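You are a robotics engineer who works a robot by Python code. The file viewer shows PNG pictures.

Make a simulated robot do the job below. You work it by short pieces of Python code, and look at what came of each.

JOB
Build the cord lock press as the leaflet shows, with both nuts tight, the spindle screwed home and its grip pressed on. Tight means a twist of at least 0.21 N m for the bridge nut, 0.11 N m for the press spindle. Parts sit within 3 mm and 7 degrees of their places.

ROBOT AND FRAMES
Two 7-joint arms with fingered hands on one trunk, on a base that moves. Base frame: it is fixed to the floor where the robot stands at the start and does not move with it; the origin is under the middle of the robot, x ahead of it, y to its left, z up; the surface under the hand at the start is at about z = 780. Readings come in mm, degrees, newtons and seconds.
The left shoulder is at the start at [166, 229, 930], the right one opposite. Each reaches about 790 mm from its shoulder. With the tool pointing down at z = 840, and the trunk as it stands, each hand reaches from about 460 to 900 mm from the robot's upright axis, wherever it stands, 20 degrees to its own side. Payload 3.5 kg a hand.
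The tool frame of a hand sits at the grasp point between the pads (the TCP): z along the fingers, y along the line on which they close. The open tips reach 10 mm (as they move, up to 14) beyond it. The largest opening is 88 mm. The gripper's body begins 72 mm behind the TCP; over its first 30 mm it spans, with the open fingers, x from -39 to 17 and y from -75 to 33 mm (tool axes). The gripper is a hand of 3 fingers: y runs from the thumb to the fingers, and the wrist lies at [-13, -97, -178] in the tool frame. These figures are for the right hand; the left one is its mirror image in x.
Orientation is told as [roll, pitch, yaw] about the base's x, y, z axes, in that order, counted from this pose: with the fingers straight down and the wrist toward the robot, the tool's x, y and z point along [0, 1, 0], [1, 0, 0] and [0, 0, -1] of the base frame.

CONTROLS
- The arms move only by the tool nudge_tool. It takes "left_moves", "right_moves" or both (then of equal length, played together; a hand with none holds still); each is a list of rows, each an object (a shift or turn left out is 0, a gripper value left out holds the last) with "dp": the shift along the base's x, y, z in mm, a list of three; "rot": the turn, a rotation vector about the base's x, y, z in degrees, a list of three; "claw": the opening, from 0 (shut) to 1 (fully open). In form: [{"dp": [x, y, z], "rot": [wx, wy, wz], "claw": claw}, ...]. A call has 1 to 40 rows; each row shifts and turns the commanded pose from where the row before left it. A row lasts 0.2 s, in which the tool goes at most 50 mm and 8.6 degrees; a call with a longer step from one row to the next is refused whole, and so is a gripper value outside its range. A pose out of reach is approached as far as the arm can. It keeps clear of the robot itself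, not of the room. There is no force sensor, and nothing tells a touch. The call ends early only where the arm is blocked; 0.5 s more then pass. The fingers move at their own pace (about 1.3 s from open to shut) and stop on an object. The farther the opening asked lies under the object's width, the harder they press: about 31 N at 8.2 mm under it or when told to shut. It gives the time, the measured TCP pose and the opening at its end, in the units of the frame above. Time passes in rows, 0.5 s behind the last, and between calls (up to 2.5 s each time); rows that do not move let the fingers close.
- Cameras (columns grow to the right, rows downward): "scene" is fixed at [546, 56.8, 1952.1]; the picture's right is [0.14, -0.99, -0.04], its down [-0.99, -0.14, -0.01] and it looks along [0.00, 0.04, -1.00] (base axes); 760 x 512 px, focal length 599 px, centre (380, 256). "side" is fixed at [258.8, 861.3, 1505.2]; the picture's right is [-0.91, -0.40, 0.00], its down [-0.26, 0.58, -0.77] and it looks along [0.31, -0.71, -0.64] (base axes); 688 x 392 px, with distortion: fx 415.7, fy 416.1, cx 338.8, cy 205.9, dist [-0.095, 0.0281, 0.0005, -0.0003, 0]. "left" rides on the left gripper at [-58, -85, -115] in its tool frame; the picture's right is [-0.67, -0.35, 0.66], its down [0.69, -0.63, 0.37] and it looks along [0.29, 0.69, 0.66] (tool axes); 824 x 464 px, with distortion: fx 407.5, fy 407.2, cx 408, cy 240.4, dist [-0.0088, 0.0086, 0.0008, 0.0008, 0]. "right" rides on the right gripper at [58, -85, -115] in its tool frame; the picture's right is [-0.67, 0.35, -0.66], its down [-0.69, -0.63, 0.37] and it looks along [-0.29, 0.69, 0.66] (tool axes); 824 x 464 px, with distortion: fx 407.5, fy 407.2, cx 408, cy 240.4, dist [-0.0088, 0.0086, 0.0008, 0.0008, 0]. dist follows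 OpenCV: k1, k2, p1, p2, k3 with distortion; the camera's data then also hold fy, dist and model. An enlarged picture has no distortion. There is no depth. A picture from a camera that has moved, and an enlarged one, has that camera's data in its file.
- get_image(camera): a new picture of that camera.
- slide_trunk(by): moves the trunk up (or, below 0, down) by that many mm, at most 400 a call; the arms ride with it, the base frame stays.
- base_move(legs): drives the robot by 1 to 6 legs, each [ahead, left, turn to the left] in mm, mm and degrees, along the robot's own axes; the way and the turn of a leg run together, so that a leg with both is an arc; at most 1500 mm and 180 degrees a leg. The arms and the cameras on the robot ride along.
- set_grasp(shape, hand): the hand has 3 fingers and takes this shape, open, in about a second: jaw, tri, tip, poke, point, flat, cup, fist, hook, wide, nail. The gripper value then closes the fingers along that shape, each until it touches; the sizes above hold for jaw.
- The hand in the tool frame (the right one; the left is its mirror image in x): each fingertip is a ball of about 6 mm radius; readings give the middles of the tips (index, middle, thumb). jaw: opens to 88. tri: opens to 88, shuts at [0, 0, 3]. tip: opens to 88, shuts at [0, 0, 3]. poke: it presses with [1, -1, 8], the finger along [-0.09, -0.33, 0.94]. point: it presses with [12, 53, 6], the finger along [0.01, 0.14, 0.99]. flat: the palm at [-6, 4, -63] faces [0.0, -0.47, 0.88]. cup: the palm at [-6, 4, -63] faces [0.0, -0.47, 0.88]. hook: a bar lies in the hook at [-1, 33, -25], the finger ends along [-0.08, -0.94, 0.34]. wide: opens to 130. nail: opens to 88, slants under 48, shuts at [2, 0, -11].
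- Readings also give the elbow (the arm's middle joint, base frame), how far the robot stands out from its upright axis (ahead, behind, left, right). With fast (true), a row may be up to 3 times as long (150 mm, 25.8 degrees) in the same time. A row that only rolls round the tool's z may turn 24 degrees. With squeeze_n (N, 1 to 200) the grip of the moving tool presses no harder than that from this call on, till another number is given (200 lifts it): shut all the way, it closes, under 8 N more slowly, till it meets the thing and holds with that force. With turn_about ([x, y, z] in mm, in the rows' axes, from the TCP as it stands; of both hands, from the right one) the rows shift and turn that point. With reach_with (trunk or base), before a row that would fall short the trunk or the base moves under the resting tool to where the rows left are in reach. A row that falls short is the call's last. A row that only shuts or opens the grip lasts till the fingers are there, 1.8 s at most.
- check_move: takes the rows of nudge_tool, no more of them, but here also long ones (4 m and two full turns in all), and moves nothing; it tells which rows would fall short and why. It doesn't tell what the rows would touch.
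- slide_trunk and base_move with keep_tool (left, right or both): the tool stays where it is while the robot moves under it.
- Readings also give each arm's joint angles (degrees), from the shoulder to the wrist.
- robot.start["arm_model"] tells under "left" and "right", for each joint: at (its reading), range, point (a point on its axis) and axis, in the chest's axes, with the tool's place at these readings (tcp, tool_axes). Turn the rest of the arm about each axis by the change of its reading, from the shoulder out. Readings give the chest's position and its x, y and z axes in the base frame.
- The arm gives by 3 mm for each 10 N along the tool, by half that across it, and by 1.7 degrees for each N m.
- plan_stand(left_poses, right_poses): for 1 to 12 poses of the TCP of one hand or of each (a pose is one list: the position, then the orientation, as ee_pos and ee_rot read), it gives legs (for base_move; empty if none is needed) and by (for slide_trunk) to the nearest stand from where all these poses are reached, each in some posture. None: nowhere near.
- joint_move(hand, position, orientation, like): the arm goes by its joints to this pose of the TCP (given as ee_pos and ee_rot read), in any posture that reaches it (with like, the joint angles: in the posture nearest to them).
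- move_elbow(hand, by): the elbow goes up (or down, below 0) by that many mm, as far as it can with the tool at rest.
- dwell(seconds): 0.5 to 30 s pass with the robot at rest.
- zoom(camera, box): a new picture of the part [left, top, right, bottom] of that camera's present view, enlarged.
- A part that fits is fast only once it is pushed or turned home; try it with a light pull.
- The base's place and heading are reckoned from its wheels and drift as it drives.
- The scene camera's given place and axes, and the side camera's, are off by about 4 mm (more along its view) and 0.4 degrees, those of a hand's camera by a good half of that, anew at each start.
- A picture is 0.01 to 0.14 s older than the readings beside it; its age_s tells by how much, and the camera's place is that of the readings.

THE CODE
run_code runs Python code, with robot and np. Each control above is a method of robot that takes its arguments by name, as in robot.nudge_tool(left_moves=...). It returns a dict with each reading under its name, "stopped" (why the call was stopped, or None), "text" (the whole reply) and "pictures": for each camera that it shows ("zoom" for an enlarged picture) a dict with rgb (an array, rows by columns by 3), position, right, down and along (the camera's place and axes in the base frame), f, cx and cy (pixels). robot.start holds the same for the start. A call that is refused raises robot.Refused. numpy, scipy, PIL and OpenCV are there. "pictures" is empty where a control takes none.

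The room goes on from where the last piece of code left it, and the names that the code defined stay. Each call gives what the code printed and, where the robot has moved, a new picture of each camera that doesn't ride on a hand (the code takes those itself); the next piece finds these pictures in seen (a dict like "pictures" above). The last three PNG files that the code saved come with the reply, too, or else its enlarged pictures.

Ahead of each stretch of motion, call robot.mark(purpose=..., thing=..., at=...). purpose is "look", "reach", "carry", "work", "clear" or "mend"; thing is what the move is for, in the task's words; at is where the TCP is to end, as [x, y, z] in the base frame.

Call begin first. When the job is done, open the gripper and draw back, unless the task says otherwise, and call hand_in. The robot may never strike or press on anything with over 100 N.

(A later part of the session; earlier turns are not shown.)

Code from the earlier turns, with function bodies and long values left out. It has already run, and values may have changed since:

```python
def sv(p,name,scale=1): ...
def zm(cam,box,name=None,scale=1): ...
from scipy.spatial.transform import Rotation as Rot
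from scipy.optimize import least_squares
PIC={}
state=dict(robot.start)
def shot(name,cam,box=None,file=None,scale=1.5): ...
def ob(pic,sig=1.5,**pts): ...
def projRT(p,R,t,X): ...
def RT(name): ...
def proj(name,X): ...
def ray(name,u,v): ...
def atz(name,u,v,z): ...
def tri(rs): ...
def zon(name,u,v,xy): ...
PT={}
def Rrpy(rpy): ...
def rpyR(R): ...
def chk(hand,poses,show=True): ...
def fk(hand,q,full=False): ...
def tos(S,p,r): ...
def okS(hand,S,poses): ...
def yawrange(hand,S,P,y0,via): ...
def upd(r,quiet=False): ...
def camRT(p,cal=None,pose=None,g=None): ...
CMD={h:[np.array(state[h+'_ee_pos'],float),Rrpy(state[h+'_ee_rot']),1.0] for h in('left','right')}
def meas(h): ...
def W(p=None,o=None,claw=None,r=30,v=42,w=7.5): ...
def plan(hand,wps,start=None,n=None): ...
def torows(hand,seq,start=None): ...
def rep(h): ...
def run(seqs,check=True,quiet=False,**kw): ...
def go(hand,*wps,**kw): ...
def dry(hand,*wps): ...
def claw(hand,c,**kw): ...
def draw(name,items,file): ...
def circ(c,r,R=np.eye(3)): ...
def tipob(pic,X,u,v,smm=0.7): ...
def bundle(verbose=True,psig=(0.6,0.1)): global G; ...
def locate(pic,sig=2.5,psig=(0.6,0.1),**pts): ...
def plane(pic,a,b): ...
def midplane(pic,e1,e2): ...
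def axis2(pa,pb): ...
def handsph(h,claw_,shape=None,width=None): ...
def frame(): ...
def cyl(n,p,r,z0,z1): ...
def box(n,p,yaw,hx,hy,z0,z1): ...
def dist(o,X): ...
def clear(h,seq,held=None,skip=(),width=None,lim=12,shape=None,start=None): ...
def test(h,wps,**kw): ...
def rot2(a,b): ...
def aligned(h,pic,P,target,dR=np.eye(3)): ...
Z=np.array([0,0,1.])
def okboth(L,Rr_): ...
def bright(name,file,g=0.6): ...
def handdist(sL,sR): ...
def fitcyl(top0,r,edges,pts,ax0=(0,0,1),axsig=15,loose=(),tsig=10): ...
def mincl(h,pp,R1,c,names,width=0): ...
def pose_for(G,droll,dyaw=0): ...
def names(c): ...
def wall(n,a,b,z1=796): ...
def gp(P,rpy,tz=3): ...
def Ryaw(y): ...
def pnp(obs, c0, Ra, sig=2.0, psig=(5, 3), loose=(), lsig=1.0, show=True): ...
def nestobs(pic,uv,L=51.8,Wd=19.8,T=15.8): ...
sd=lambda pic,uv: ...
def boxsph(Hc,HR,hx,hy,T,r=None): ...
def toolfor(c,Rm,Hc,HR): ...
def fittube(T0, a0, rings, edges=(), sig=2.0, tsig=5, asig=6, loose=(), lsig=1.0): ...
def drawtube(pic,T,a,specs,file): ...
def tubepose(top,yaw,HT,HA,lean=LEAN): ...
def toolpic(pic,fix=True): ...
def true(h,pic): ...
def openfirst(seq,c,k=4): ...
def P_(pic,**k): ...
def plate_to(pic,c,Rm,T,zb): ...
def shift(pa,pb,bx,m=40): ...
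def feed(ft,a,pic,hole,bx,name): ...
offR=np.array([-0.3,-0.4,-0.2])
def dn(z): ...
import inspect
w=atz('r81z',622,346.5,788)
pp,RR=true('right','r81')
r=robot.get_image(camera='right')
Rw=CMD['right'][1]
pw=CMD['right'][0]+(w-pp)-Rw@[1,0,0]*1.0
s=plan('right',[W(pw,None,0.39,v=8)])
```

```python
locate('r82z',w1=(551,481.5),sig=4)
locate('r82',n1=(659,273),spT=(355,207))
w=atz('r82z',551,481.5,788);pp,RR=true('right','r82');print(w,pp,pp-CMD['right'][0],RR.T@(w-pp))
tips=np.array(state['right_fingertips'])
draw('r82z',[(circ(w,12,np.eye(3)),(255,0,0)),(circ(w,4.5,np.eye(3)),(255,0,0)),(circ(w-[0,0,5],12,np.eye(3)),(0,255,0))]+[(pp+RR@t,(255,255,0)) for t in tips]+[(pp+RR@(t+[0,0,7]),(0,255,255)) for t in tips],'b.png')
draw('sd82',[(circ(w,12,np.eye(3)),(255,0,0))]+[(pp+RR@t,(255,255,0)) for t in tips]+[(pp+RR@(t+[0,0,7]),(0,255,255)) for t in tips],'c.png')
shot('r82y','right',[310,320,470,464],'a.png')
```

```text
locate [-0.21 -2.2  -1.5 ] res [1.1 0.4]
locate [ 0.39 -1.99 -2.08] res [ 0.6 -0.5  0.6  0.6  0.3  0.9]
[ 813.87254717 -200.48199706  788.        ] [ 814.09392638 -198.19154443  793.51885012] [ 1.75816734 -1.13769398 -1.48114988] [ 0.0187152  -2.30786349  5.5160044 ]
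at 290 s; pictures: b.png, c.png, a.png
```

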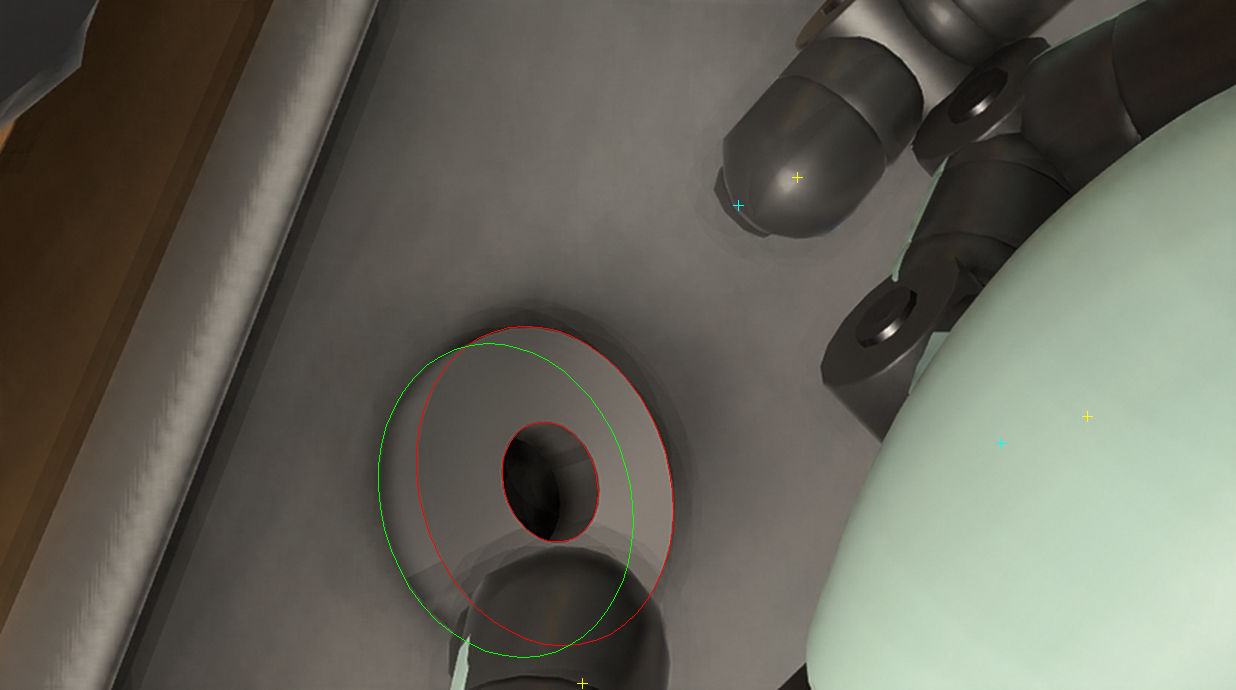

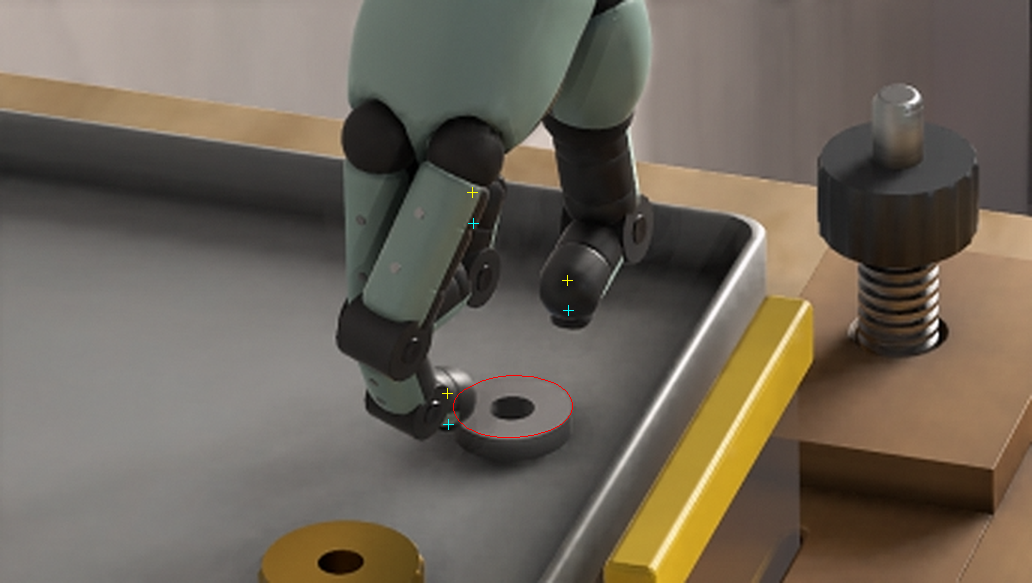

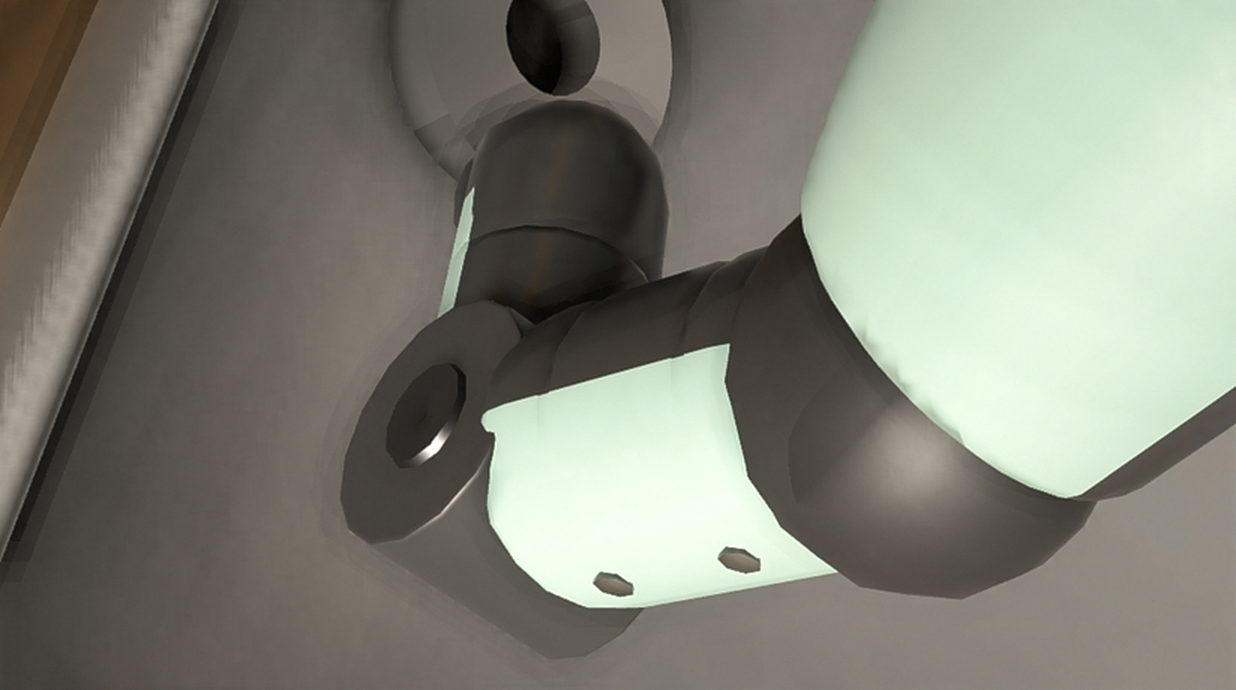

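```python
pw=CMD['right'][0]+RR@[-0.9,-1.8,16.3];print(pw)
robot.mark(purpose='reach',thing='washer',at=pw.round(1).tolist())
go('right',W(pw+[0,0,6],v=6,r=3),W(pw,v=3))
claw('right',0,squeeze_n=5)
shot('r83z','right',[300,230,480,370],'b.png');shot('sd83','side',[295,120,335,155],'c.png')
```

```text
[ 813.08068085 -198.90758347  778.69819748]
right t 291.4 pos [ 813.  -200.1  780.5] rot [0.1, -0.1, 84.9] err [-0.1 -1.2  1.8] [ 0.1  0.1 -0.1] w 34.1 tips [[1.0, 22.8, -10.8], [-8.3, -3.6, -40.0], [0.4, -23.8, -12.6]]
right t 292.9 pos [ 812.8 -198.4  780.7] rot [0.1, -0.1, 84.9] err [-0.3  0.5  2. ] [ 0.1  0.1 -0.1] w 17.8 tips [[1.6, 13.8, -9.8], [-7.1, -4.0, -43.8], [2.0, -16.3, -11.6]]
at 293 s; pictures: scene, side, b.png, c.png
```

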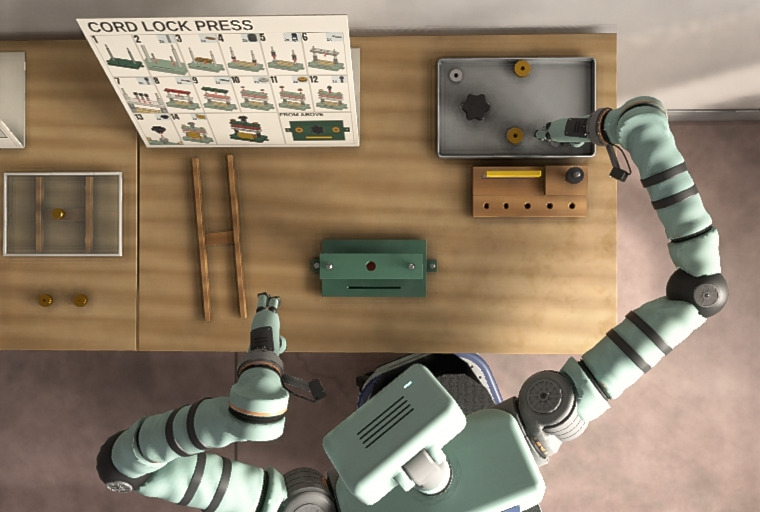

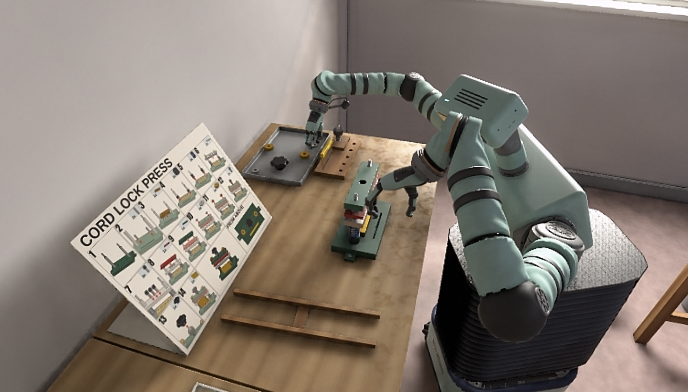

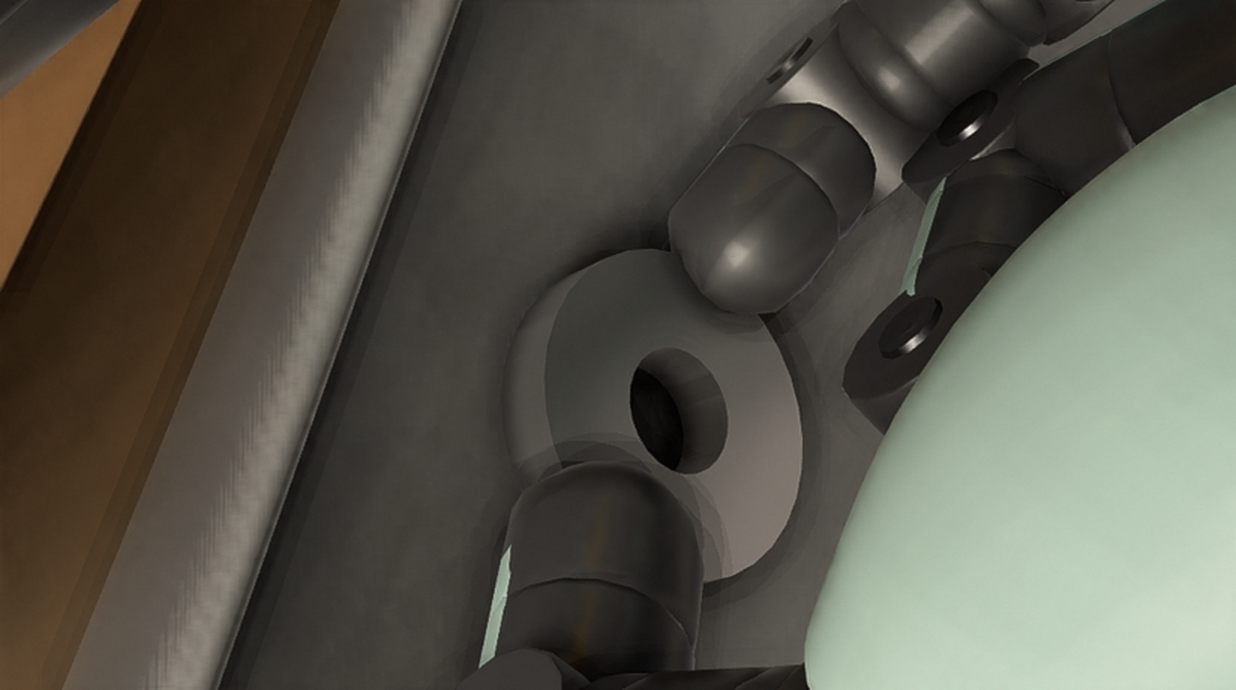

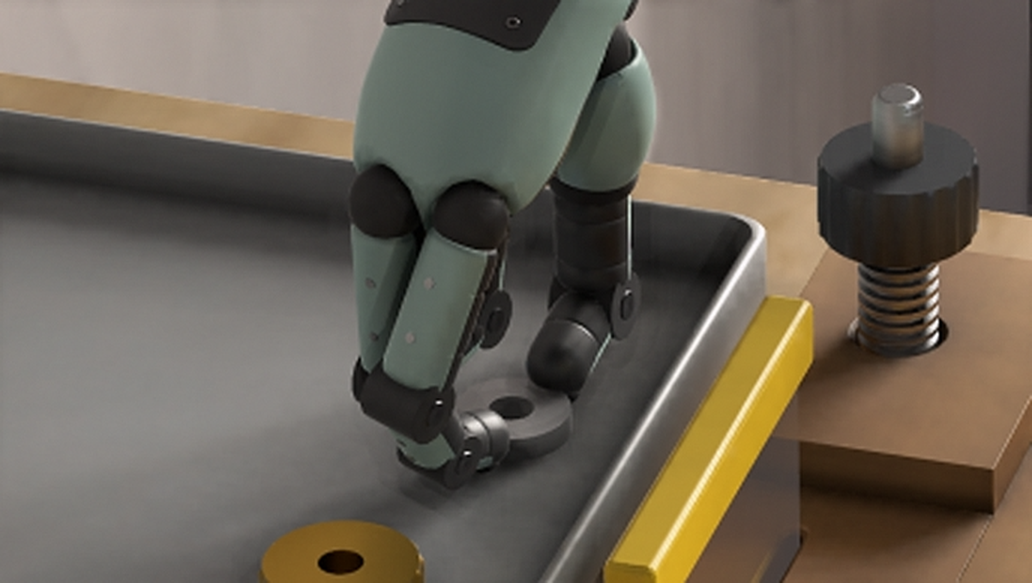

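```python
robot.mark(purpose='carry',thing='washer',at=[516.6,180.7,925])
go('right',W(CMD['right'][0]+[0,0,32],v=8))
shot('r84z','right',[300,230,480,370],'b.png');shot('sd84','side',[295,115,335,150],'c.png')
```

```text
right t 294.6 pos [ 812.9 -197.4  810.8] rot [0.1, -0.1, 84.9] err [-0.2  1.5  0.1] [ 0.1  0.1 -0.1] w 17.1 tips [[1.6, 13.8, -9.8], [-7.1, -1.6, -48.3], [2.0, -16.3, -11.6]]
at 295 s; pictures: scene, side, b.png, c.png
```

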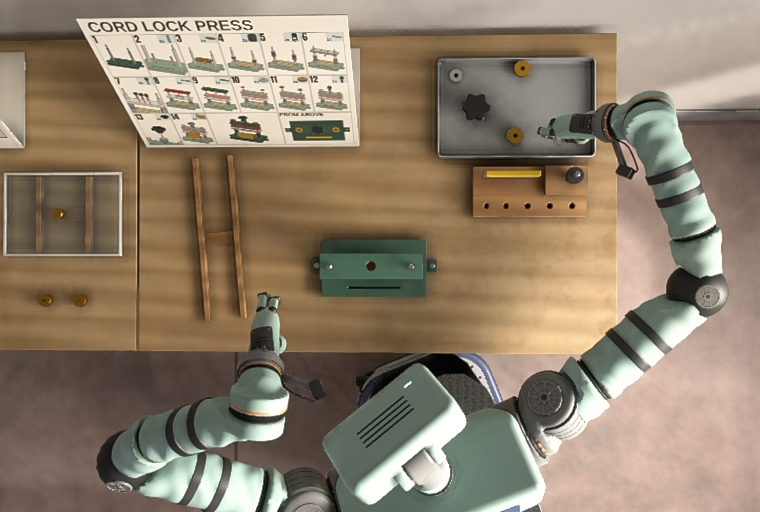

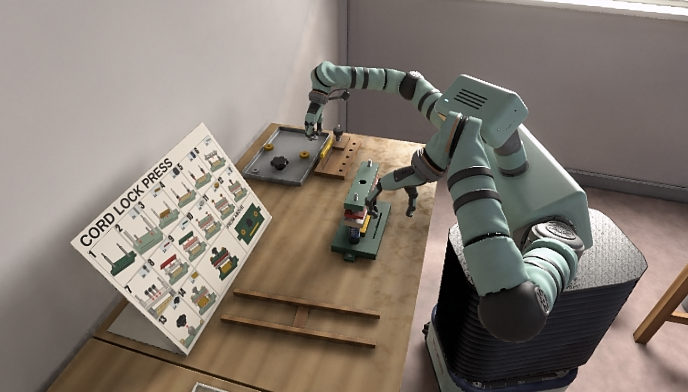

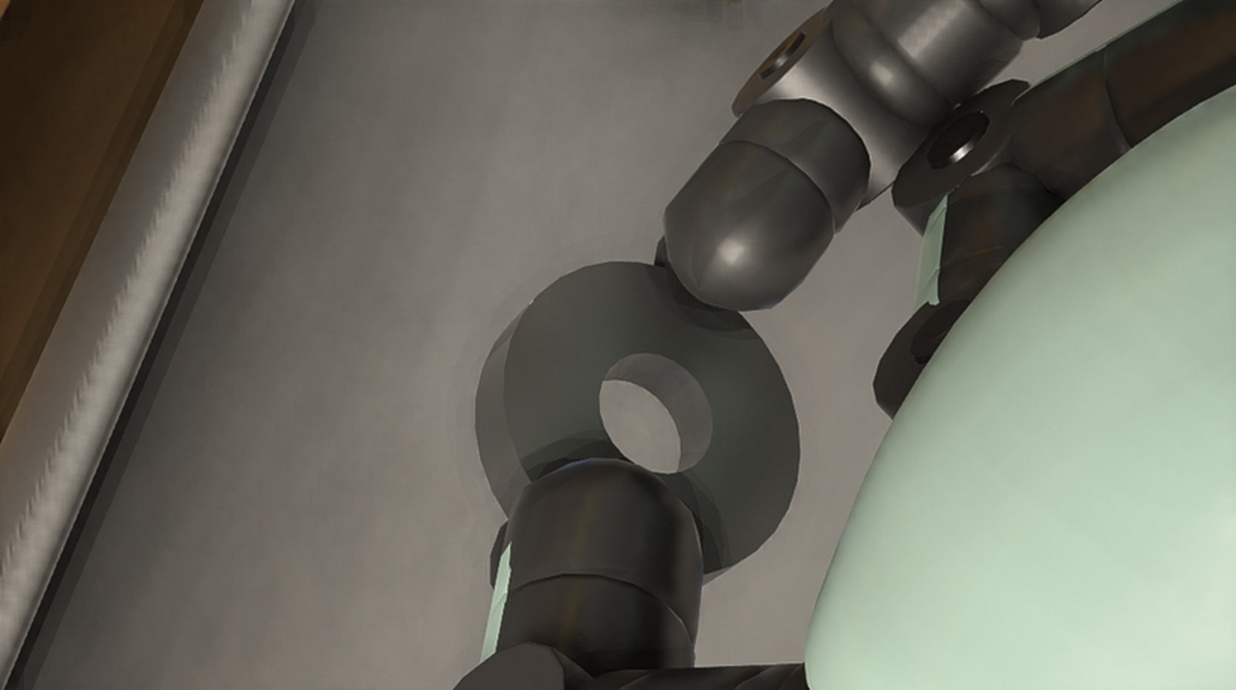

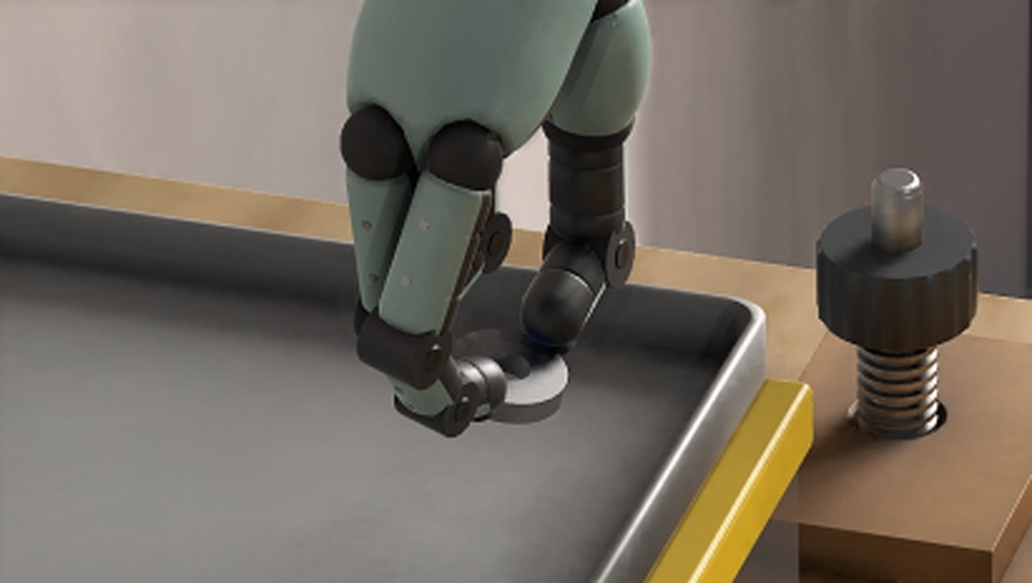

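```python
pp,RR=true('right','r84z')
rings=[('r84z',12,0,[(620,261),(560,276),(528,306),(504,385),(515,450),(770,342),(795,400),(799,455),(780,530),(745,563)]),
('r84z',4.5,0,[(645,353),(610,370),(599,398),(612,442),(660,473),(700,459),(712,425),(695,377)]),
('r84z',12,5,[(490,355),(476,410),(484,470),(505,513)]),('r84z',4.5,5,[(615,380),(660,400),(680,445)])]
T,a=fittube(pp+RR@[0.5,-1,-7],Z,rings,asig=20)
print(RR.T@(T-pp),RR.T@a)
drawtube('r84z',T,a,[(12,0),(4.5,0),(12,5),(4.5,5)],'b.png');drawtube('sd84',T,a,[(12,0),(4.5,0),(12,5)],'c.png')
```

```text
top [ 812.69 -200.22  817.47] tilt xy [-13.1  -0.5] sd [0.25 0.31 0.46] [0.8 0.9] res [-0.7  0.6  0.4 -0.3 -0.3  1.1  0.1 -1.4  1.   1.   0.5  0.7  1.1  0.7  0.1 -0.2 -0.4  0.5 -0.9 -0.5 -0.2 -0.6 -0.2 -0.2 -0.3] off []
[ 0.9086524  -0.23421678 -6.80308616] [ 0.22493556 -0.02752574 -0.97398477]
at 295 s; pictures: b.png, c.png
```

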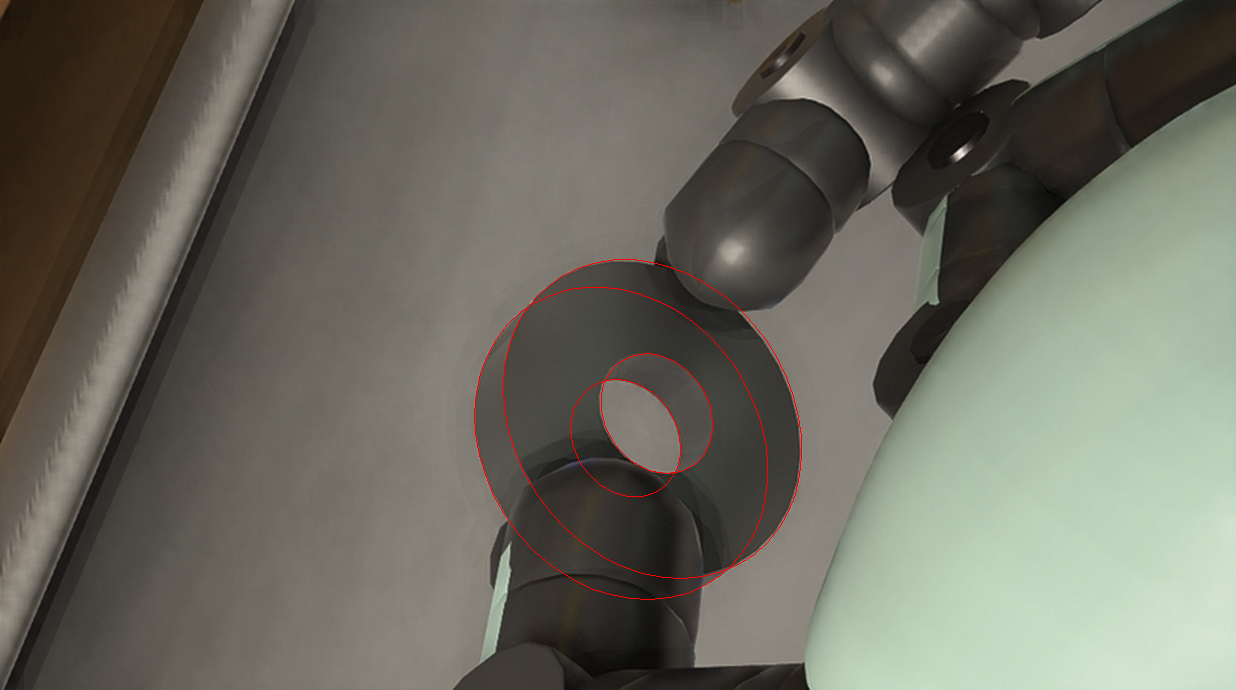

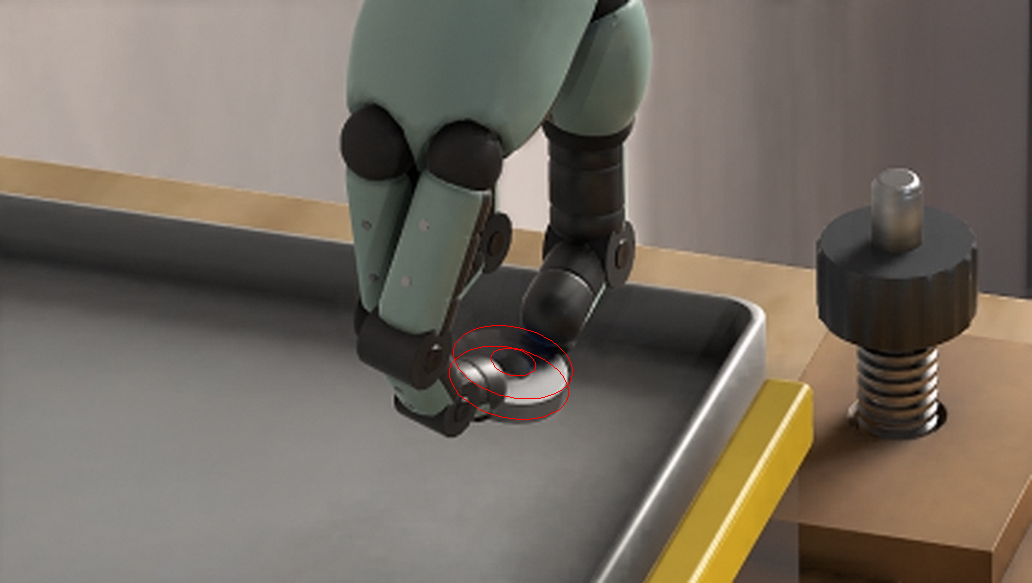

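```python
shot('r85z','right',[300,230,480,370],'b.png')
HTw=RR.T@(T-pp);HAw=RR.T@a
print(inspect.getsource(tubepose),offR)
pT,RT_=tubepose(PT['sR']+[0,0,13],85,HTw,HAw)
print(pT,Rot.from_matrix(RT_@Rrpy([0,0,85]).T).as_rotvec(degrees=True))
wps=[W(CMD['right'][0]+[-10,10,90],r=60,v=25),W([640,-10,985],RT_,r=70,v=36),W(pT+[8,0,18],r=15,v=30),W(pT,v=8)]
s=test('right',wps,held=[(HTw,13)],skip=('w1',));handdist([CMD['left']]*len(s),s)
```

```text
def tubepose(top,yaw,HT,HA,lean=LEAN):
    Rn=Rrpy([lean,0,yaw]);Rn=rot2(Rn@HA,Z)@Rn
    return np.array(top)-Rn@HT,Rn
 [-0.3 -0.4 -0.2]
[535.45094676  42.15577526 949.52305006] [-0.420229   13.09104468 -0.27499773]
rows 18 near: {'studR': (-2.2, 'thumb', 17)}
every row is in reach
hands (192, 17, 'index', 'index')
at 295 s; pictures: scene, side, b.png
```

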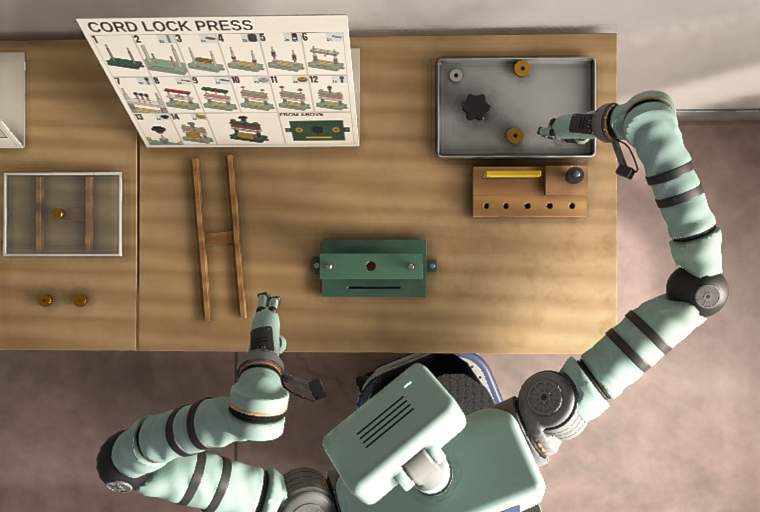

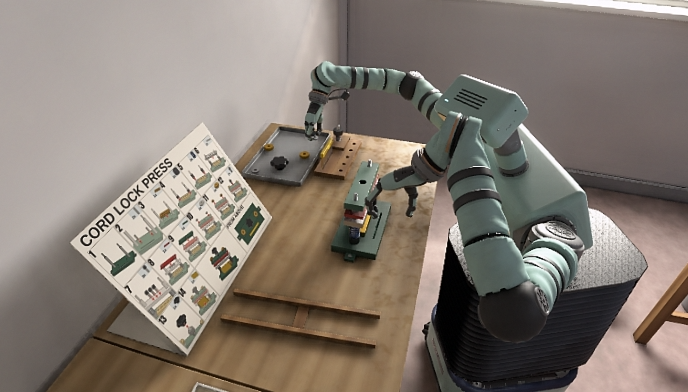

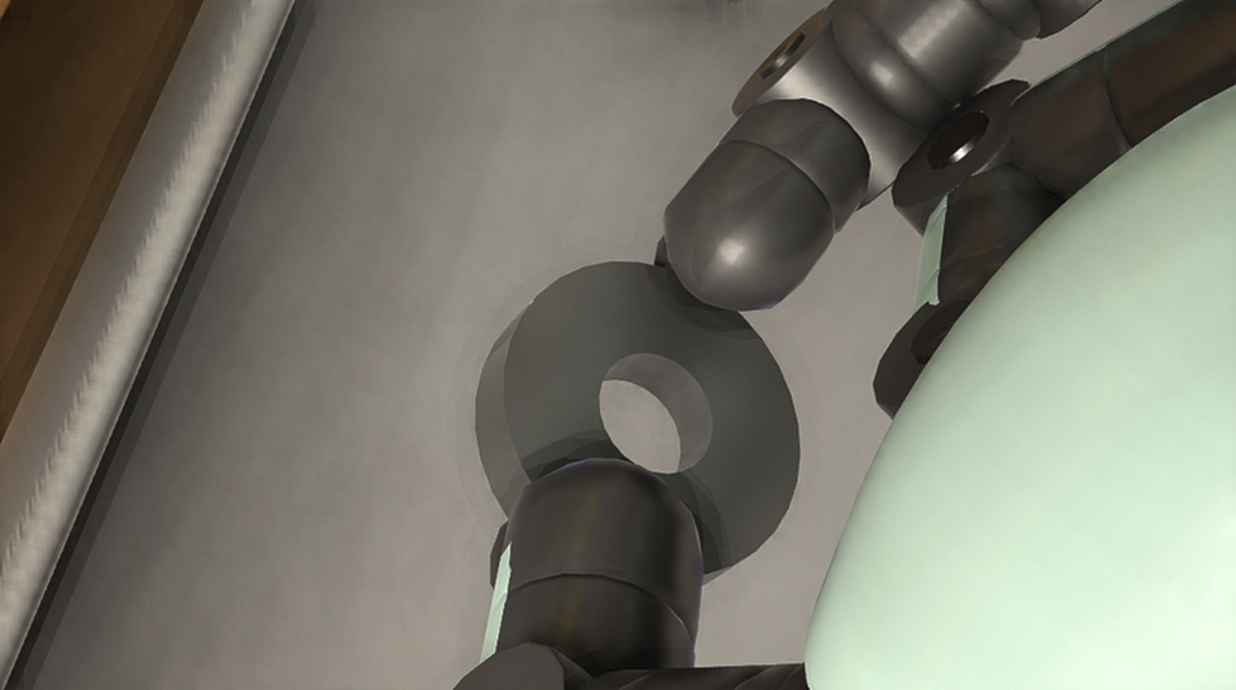

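```python
robot.mark(purpose='carry',thing='washer',at=[535.5,42,925])
run({'right':s})
shot('r86z','right',[300,230,480,370],'b.png');shot('sd86','side',[352,140,392,175],'c.png');shot('r86','right',None,'a.png')
```

```text
right t 299.3 pos [534.9  41.4 950. ] rot [12.7, 1.6, 84.7] err [-0.6 -0.8  0.5] [-0.1 -0.3 -0.2] w 16.0 tips [[2.1, 13.3, -10.6], [-7.1, -1.6, -48.3], [2.0, -16.3, -11.6]]
at 299 s; pictures: scene, side, b.png, c.png, a.png
```

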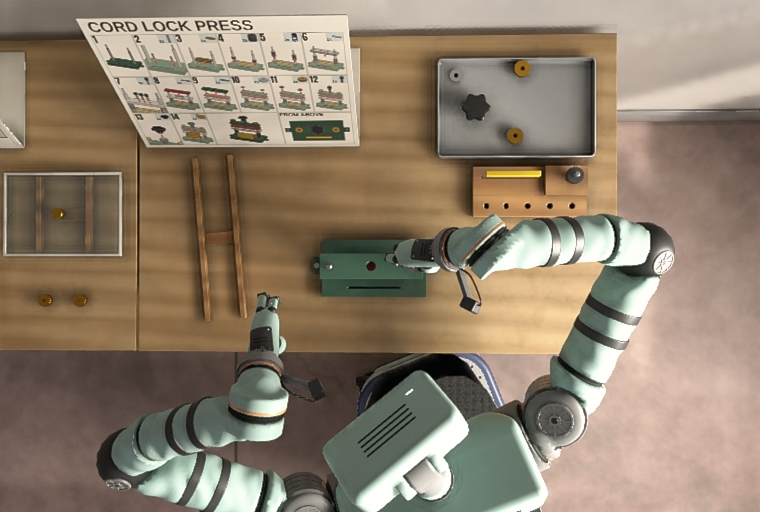

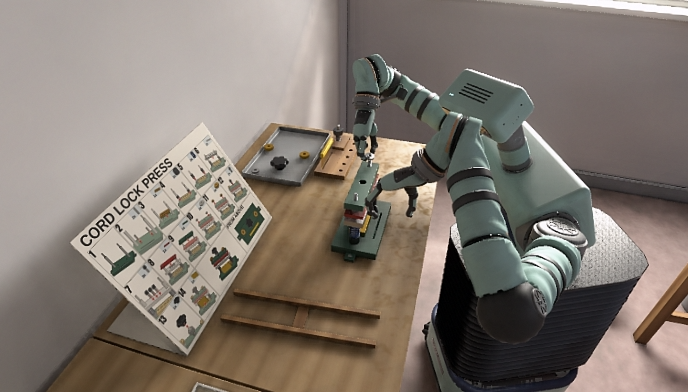

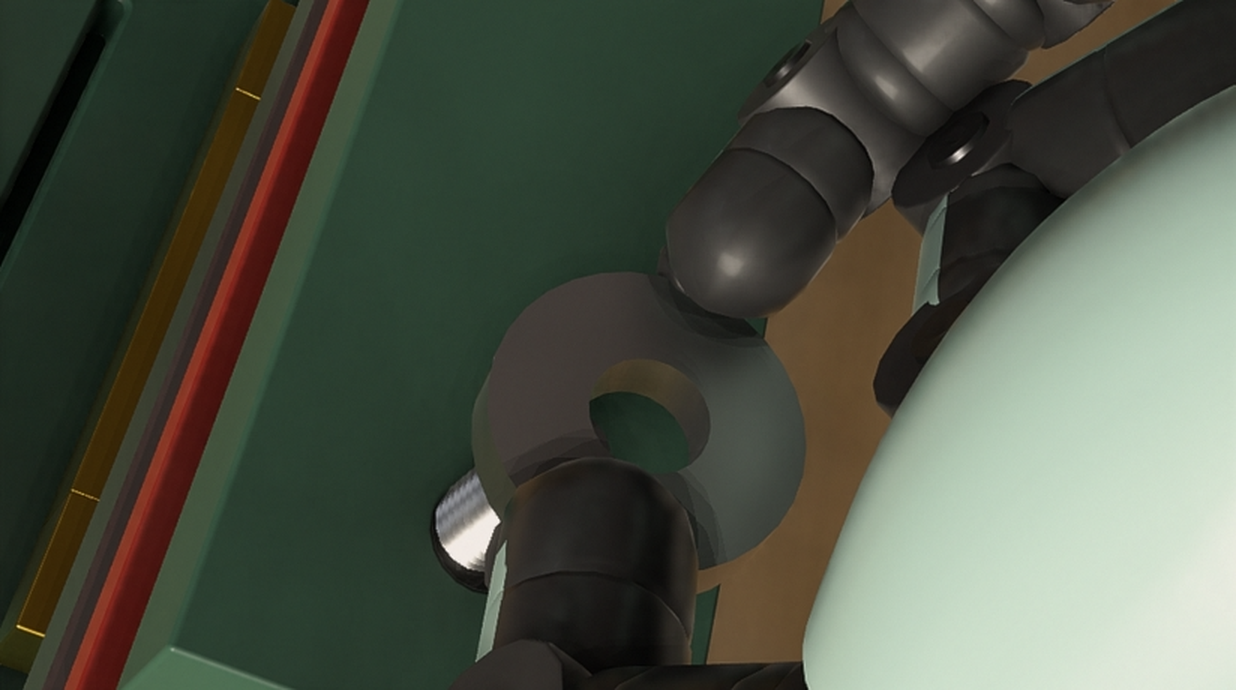

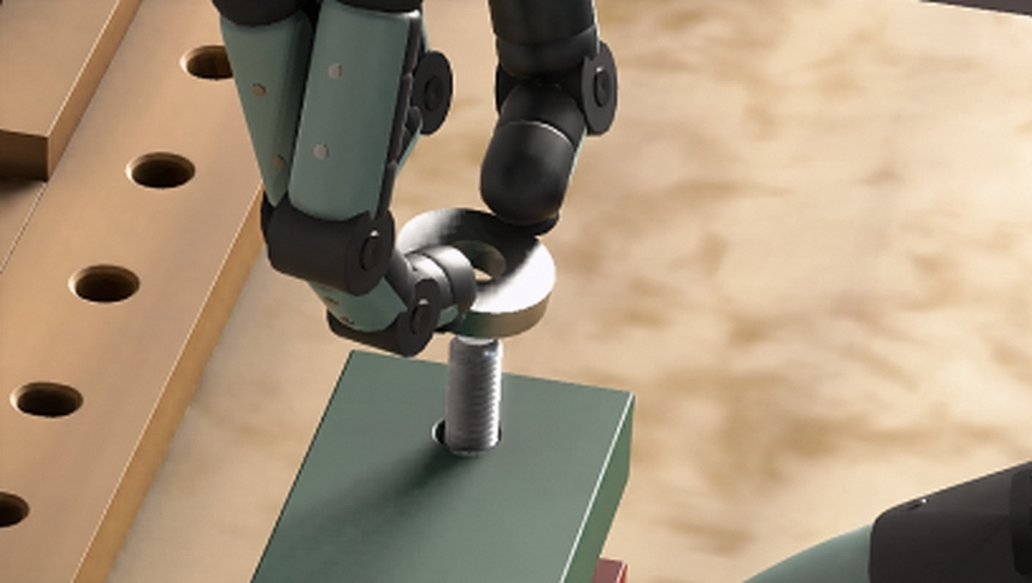

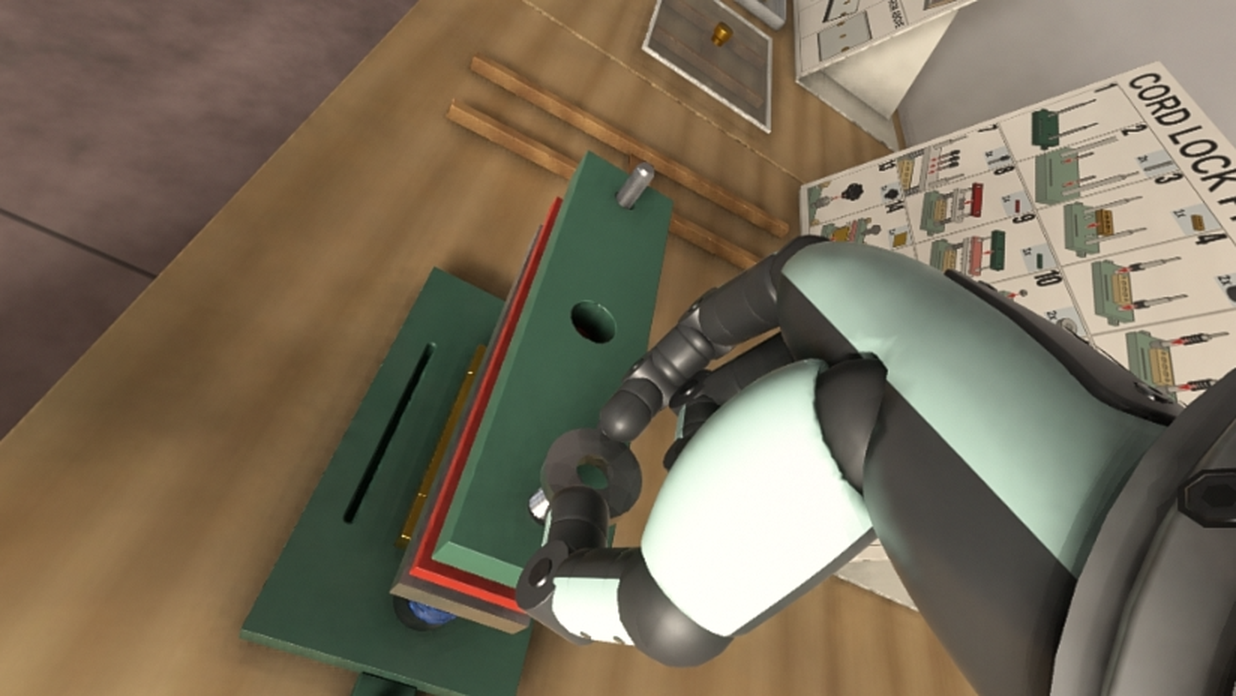

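```python
shot('r86y','right',[400,90,460,150],'a.png')
locate('r86',sL=(644.5,171.5),bNL=(436,267),bNR=(241.5,636))
pp,RR=true('right','r86z');print(pp-CMD['right'][0])
rings=[('r86z',12,0,[(620,271),(560,285),(515,320),(489,378),(492,440),(770,345),(797,390),(805,440),(790,505),(745,556)]),
('r86z',4.5,0,[(640,358),(606,372),(589,405),(602,443),(665,475),(698,459),(710,422),(690,376)]),
('r86z',12,5,[(472,420),(478,470),(498,514)]),('r86z',4.5,5,[(625,392),(665,408),(689,450)]),
('sd86',12,0,[(460,208),(420,215),(396,240),(548,250),(555,275),(540,301),(500,313)]),('sd86',12,5,[(500,337),(535,325),(470,336)])]
T,a=fittube(pp+RR@HTw,Z,rings,asig=20,loose=['sd86'])
print(RR.T@(T-pp),RR.T@a, T-2.5*a-PT['sR'])
sR=PT['sR']
st=[(circ(sR,3.2),'yellow'),(circ(sR-[0,0,1],4),'yellow'),(circ([sR[0],sR[1],925.4],4),'yellow')]
Ba=rot2(Z,a);ws=[(circ(T-d*a,r,Ba),'red') for r,d in [(12,0),(4.5,0),(12,5),(4.5,5)]]
draw('r86z',st+ws,'b.png');draw('sd86',st+ws,'c.png')
```

```text
locate [ 0.54  0.2  -1.04] res [ 2.  -0.3 -0.7  0.6 -0.3 -0.8]
[-0.00682193 -0.55350541 -0.56606372]
top [535.94  41.65 954.81] tilt xy [-11.2   0.8] sd [0.13 0.25 0.42] [0.7 0.7] res [-0.1 -0.2  0.   0.3  0.6 -0.4  0.3 -0.9 -1.2  0.5  0.8  0.1  0.8  0.2  1.2  0.8  0.   1.4  0.1 -0.8 -1.3 -0.3 -0.3  0.2  0.3 -0.   0.3  0.4 -0.3
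  0.1  0.7 -0.3 -0.1 -0.3] off [ 1.1 -0.3  1.1]
[ 0.80743793 -0.06541779 -5.8217445 ] [ 0.40400205 -0.03113351 -0.91422812] [ 0.3324768  -0.43357322  9.00121239]
at 299 s; pictures: a.png, b.png, c.png
```

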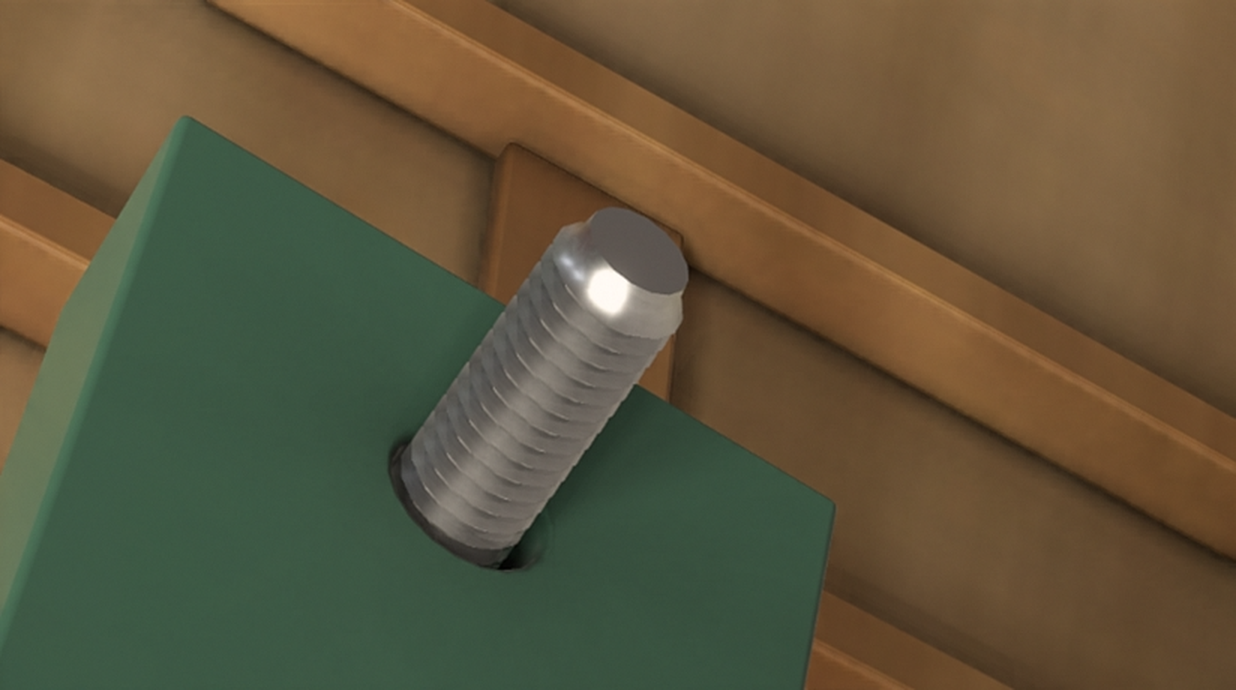

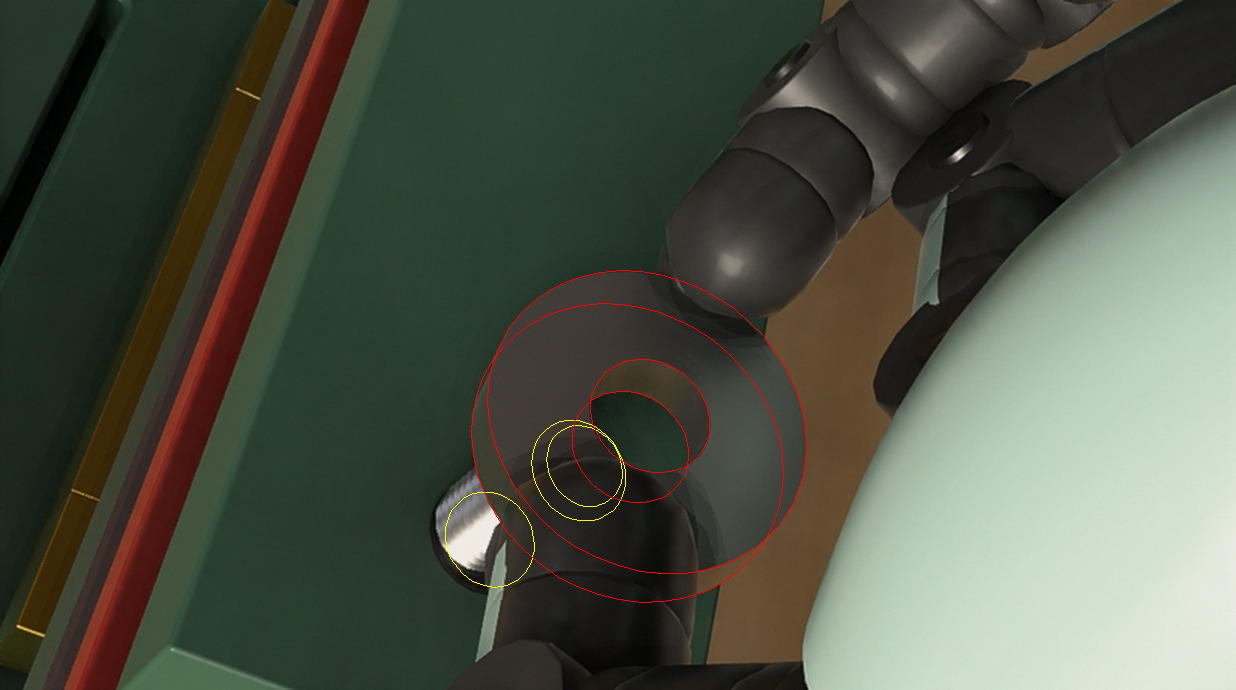

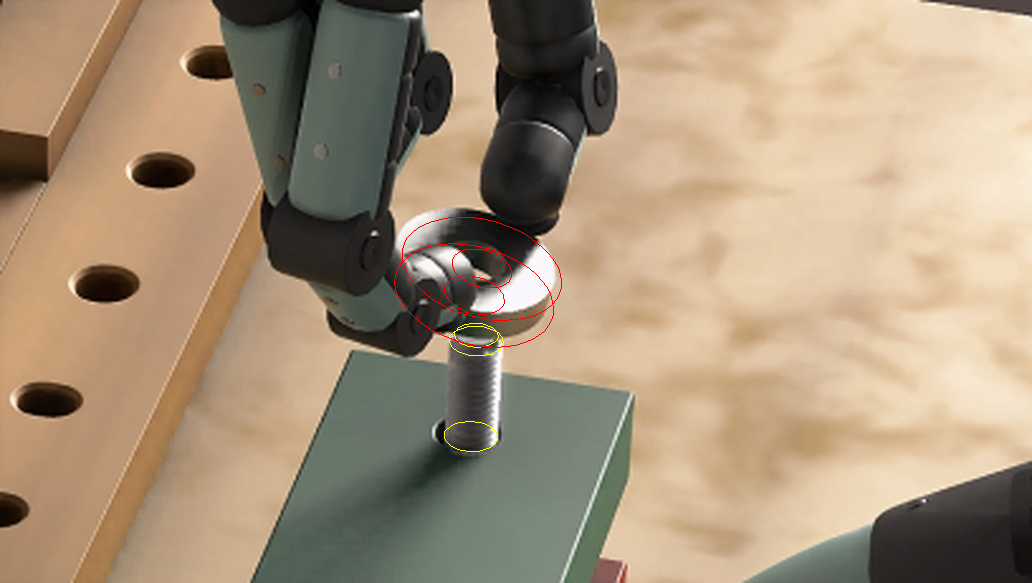

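```python
def fit2(T0,a0,rings,edges,S0,srings,sedges,sig=2.,asig=15,ssig=0.5,lsig=1.2):
    # part (T,a) and vertical stud (S) seen together; each hand camera may be off by a shift
    B=rot2(Z,np.array(a0,float)/np.linalg.norm(a0));th=np.linspace(0,2*np.pi,361)
    cams=sorted({PIC[o[0]]['cam'] for o in list(rings)+list(edges)+list(srings)+list(sedges)}&{'left','right'})
    def un(x):
        a=B@np.array([x[3],x[4],1.]);return np.array(T0)+x[:3],a/np.linalg.norm(a),np.array(S0)+x[5:8]
    def off(x,pic):
        c=PIC[pic]['cam'];return x[8+3*cams.index(c):11+3*cams.index(c)] if c in cams else np.zeros(3)
    def part(x,T,a,rings,edges):
        Ba=rot2(Z,a);res=[]
        for pic,r,dep,uv in rings:
            c=T-off(x,pic)-dep*a;C=proj(pic,c+(np.c_[np.cos(th),np.sin(th),0*th]*r)@Ba.T);cc=proj(pic,c)[0]
            for q in np.array(uv,float):
                if r==0: res+=list((cc-q)/sig);continue
                i=np.linalg.norm(C[:-1]-q,axis=1).argmin();t=C[i+1]-C[i-1 if i else -2];n=np.array([t[1],-t[0]])/np.linalg.norm(t)
                if n@(C[i]-cc)<0:n=-n
                res.append((q-C[i])@n/sig)
        for pic,r,uv in edges:
            for u,v in uv:
                t,d=ray(pic,u,v);n=np.cross(d,a);n/=np.linalg.norm(n);p=PIC[pic];TT=T-off(x,pic)
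                res.append((abs((TT-t)@n)-r)/(sig*np.linalg.norm(TT-t)/p['f']/p['scale']))
        return res
    def f(x):
        T,a,S=un(x);r1=part(x,T,a,rings,edges);r2=part(x,S,Z,srings,sedges);nn[:]=len(r1),len(r2)
        return np.r_[r1,r2,x[:3]/5,x[3:5]/np.radians(asig),x[5:8]/ssig,x[8:]/lsig]
    nn=[0,0];s=least_squares(f,np.zeros(8+3*len(cams)),x_scale=[1,1,1,.02,.02,1,1,1]+[1]*(3*len(cams)))
    T,a,S=un(s.x);Cv=np.linalg.inv(s.jac.T@s.jac);J=np.zeros((3,len(s.x)));J[:,:3]=np.eye(3);J[:,5:8]=-np.eye(3)
    print('top',T.round(2),'tilt',np.degrees(np.arctan2(a[:2],a[2])).round(1),np.degrees(np.sqrt(np.diag(Cv)[3:5])).round(1),'stud',S.round(2),'T-S',(T-S).round(2),'sd',np.sqrt(np.diag(J@Cv@J.T)).round(2),'cam off',dict(zip(cams,s.x[8:].reshape(-1,3).round(2).tolist())))
    print('res',s.fun[:nn[0]].round(1),s.fun[nn[0]:sum(nn)].round(1))
    return T,a,S,dict(zip(cams,s.x[8:].reshape(-1,3)))
T,a,S,of=fit2(T,a,rings,[],PT['sR'],[('r86z',4,17.8,[(437,525),(443,555),(462,575)])],[('r86z',4,[(468,476),(447,496)]),('sd86',4,[(448,360),(445,425),(502,360),(498,430)])])
print(T-2.5*a-S,T-5*a-S)
```

```text
top [537.05  41.17 955.77] tilt [-11.2   0.7] [0.6 0.7] stud [536.2   41.94 943.65] T-S [ 0.84 -0.77 12.13] sd [0.12 0.21 0.4 ] cam off {'right': [1.07, -0.55, 1.07]}
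res [-0.  -0.1  0.1  0.3  0.7 -0.4  0.3 -0.9 -1.1  0.5  0.8  0.2  0.8  0.1  1.1  0.8  0.   1.4  0.2 -0.7 -1.2 -0.3 -0.4  0.2  0.4  0.1  0.6  0.2 -0.6
 -0.   0.8 -0.4 -0.3 -0.2] [-1.2 -0.1  0.7  0.7 -0.1 -0.2 -0.4  0.2  0.2]
[ 1.32633439 -0.7995327   9.67277918] [ 1.81177017 -0.82939989  7.22054345]
at 299 s; pictures: none, as the robot has not moved
```

```python
p0=CMD['right'][0]+[-1.45,0.8,0]
go('right',W(p0+[0,0,-3],v=2,r=0),W(p0+[0,0,-14],v=2))
shot('r87z','right',[300,230,480,370],'b.png');shot('sd87','side',[352,140,392,175],'c.png')
```

```text
right t 301.1 pos [534.4  42.3 936.7] rot [12.7, 1.6, 84.7] err [ 0.4 -0.7  1.2] [-0.1 -0.3 -0.2] w 16.0 tips [[2.1, 13.3, -10.6], [-7.1, -1.6, -48.3], [1.0, -15.9, -11.8]]
at 301 s; pictures: scene, side, b.png, c.png
```

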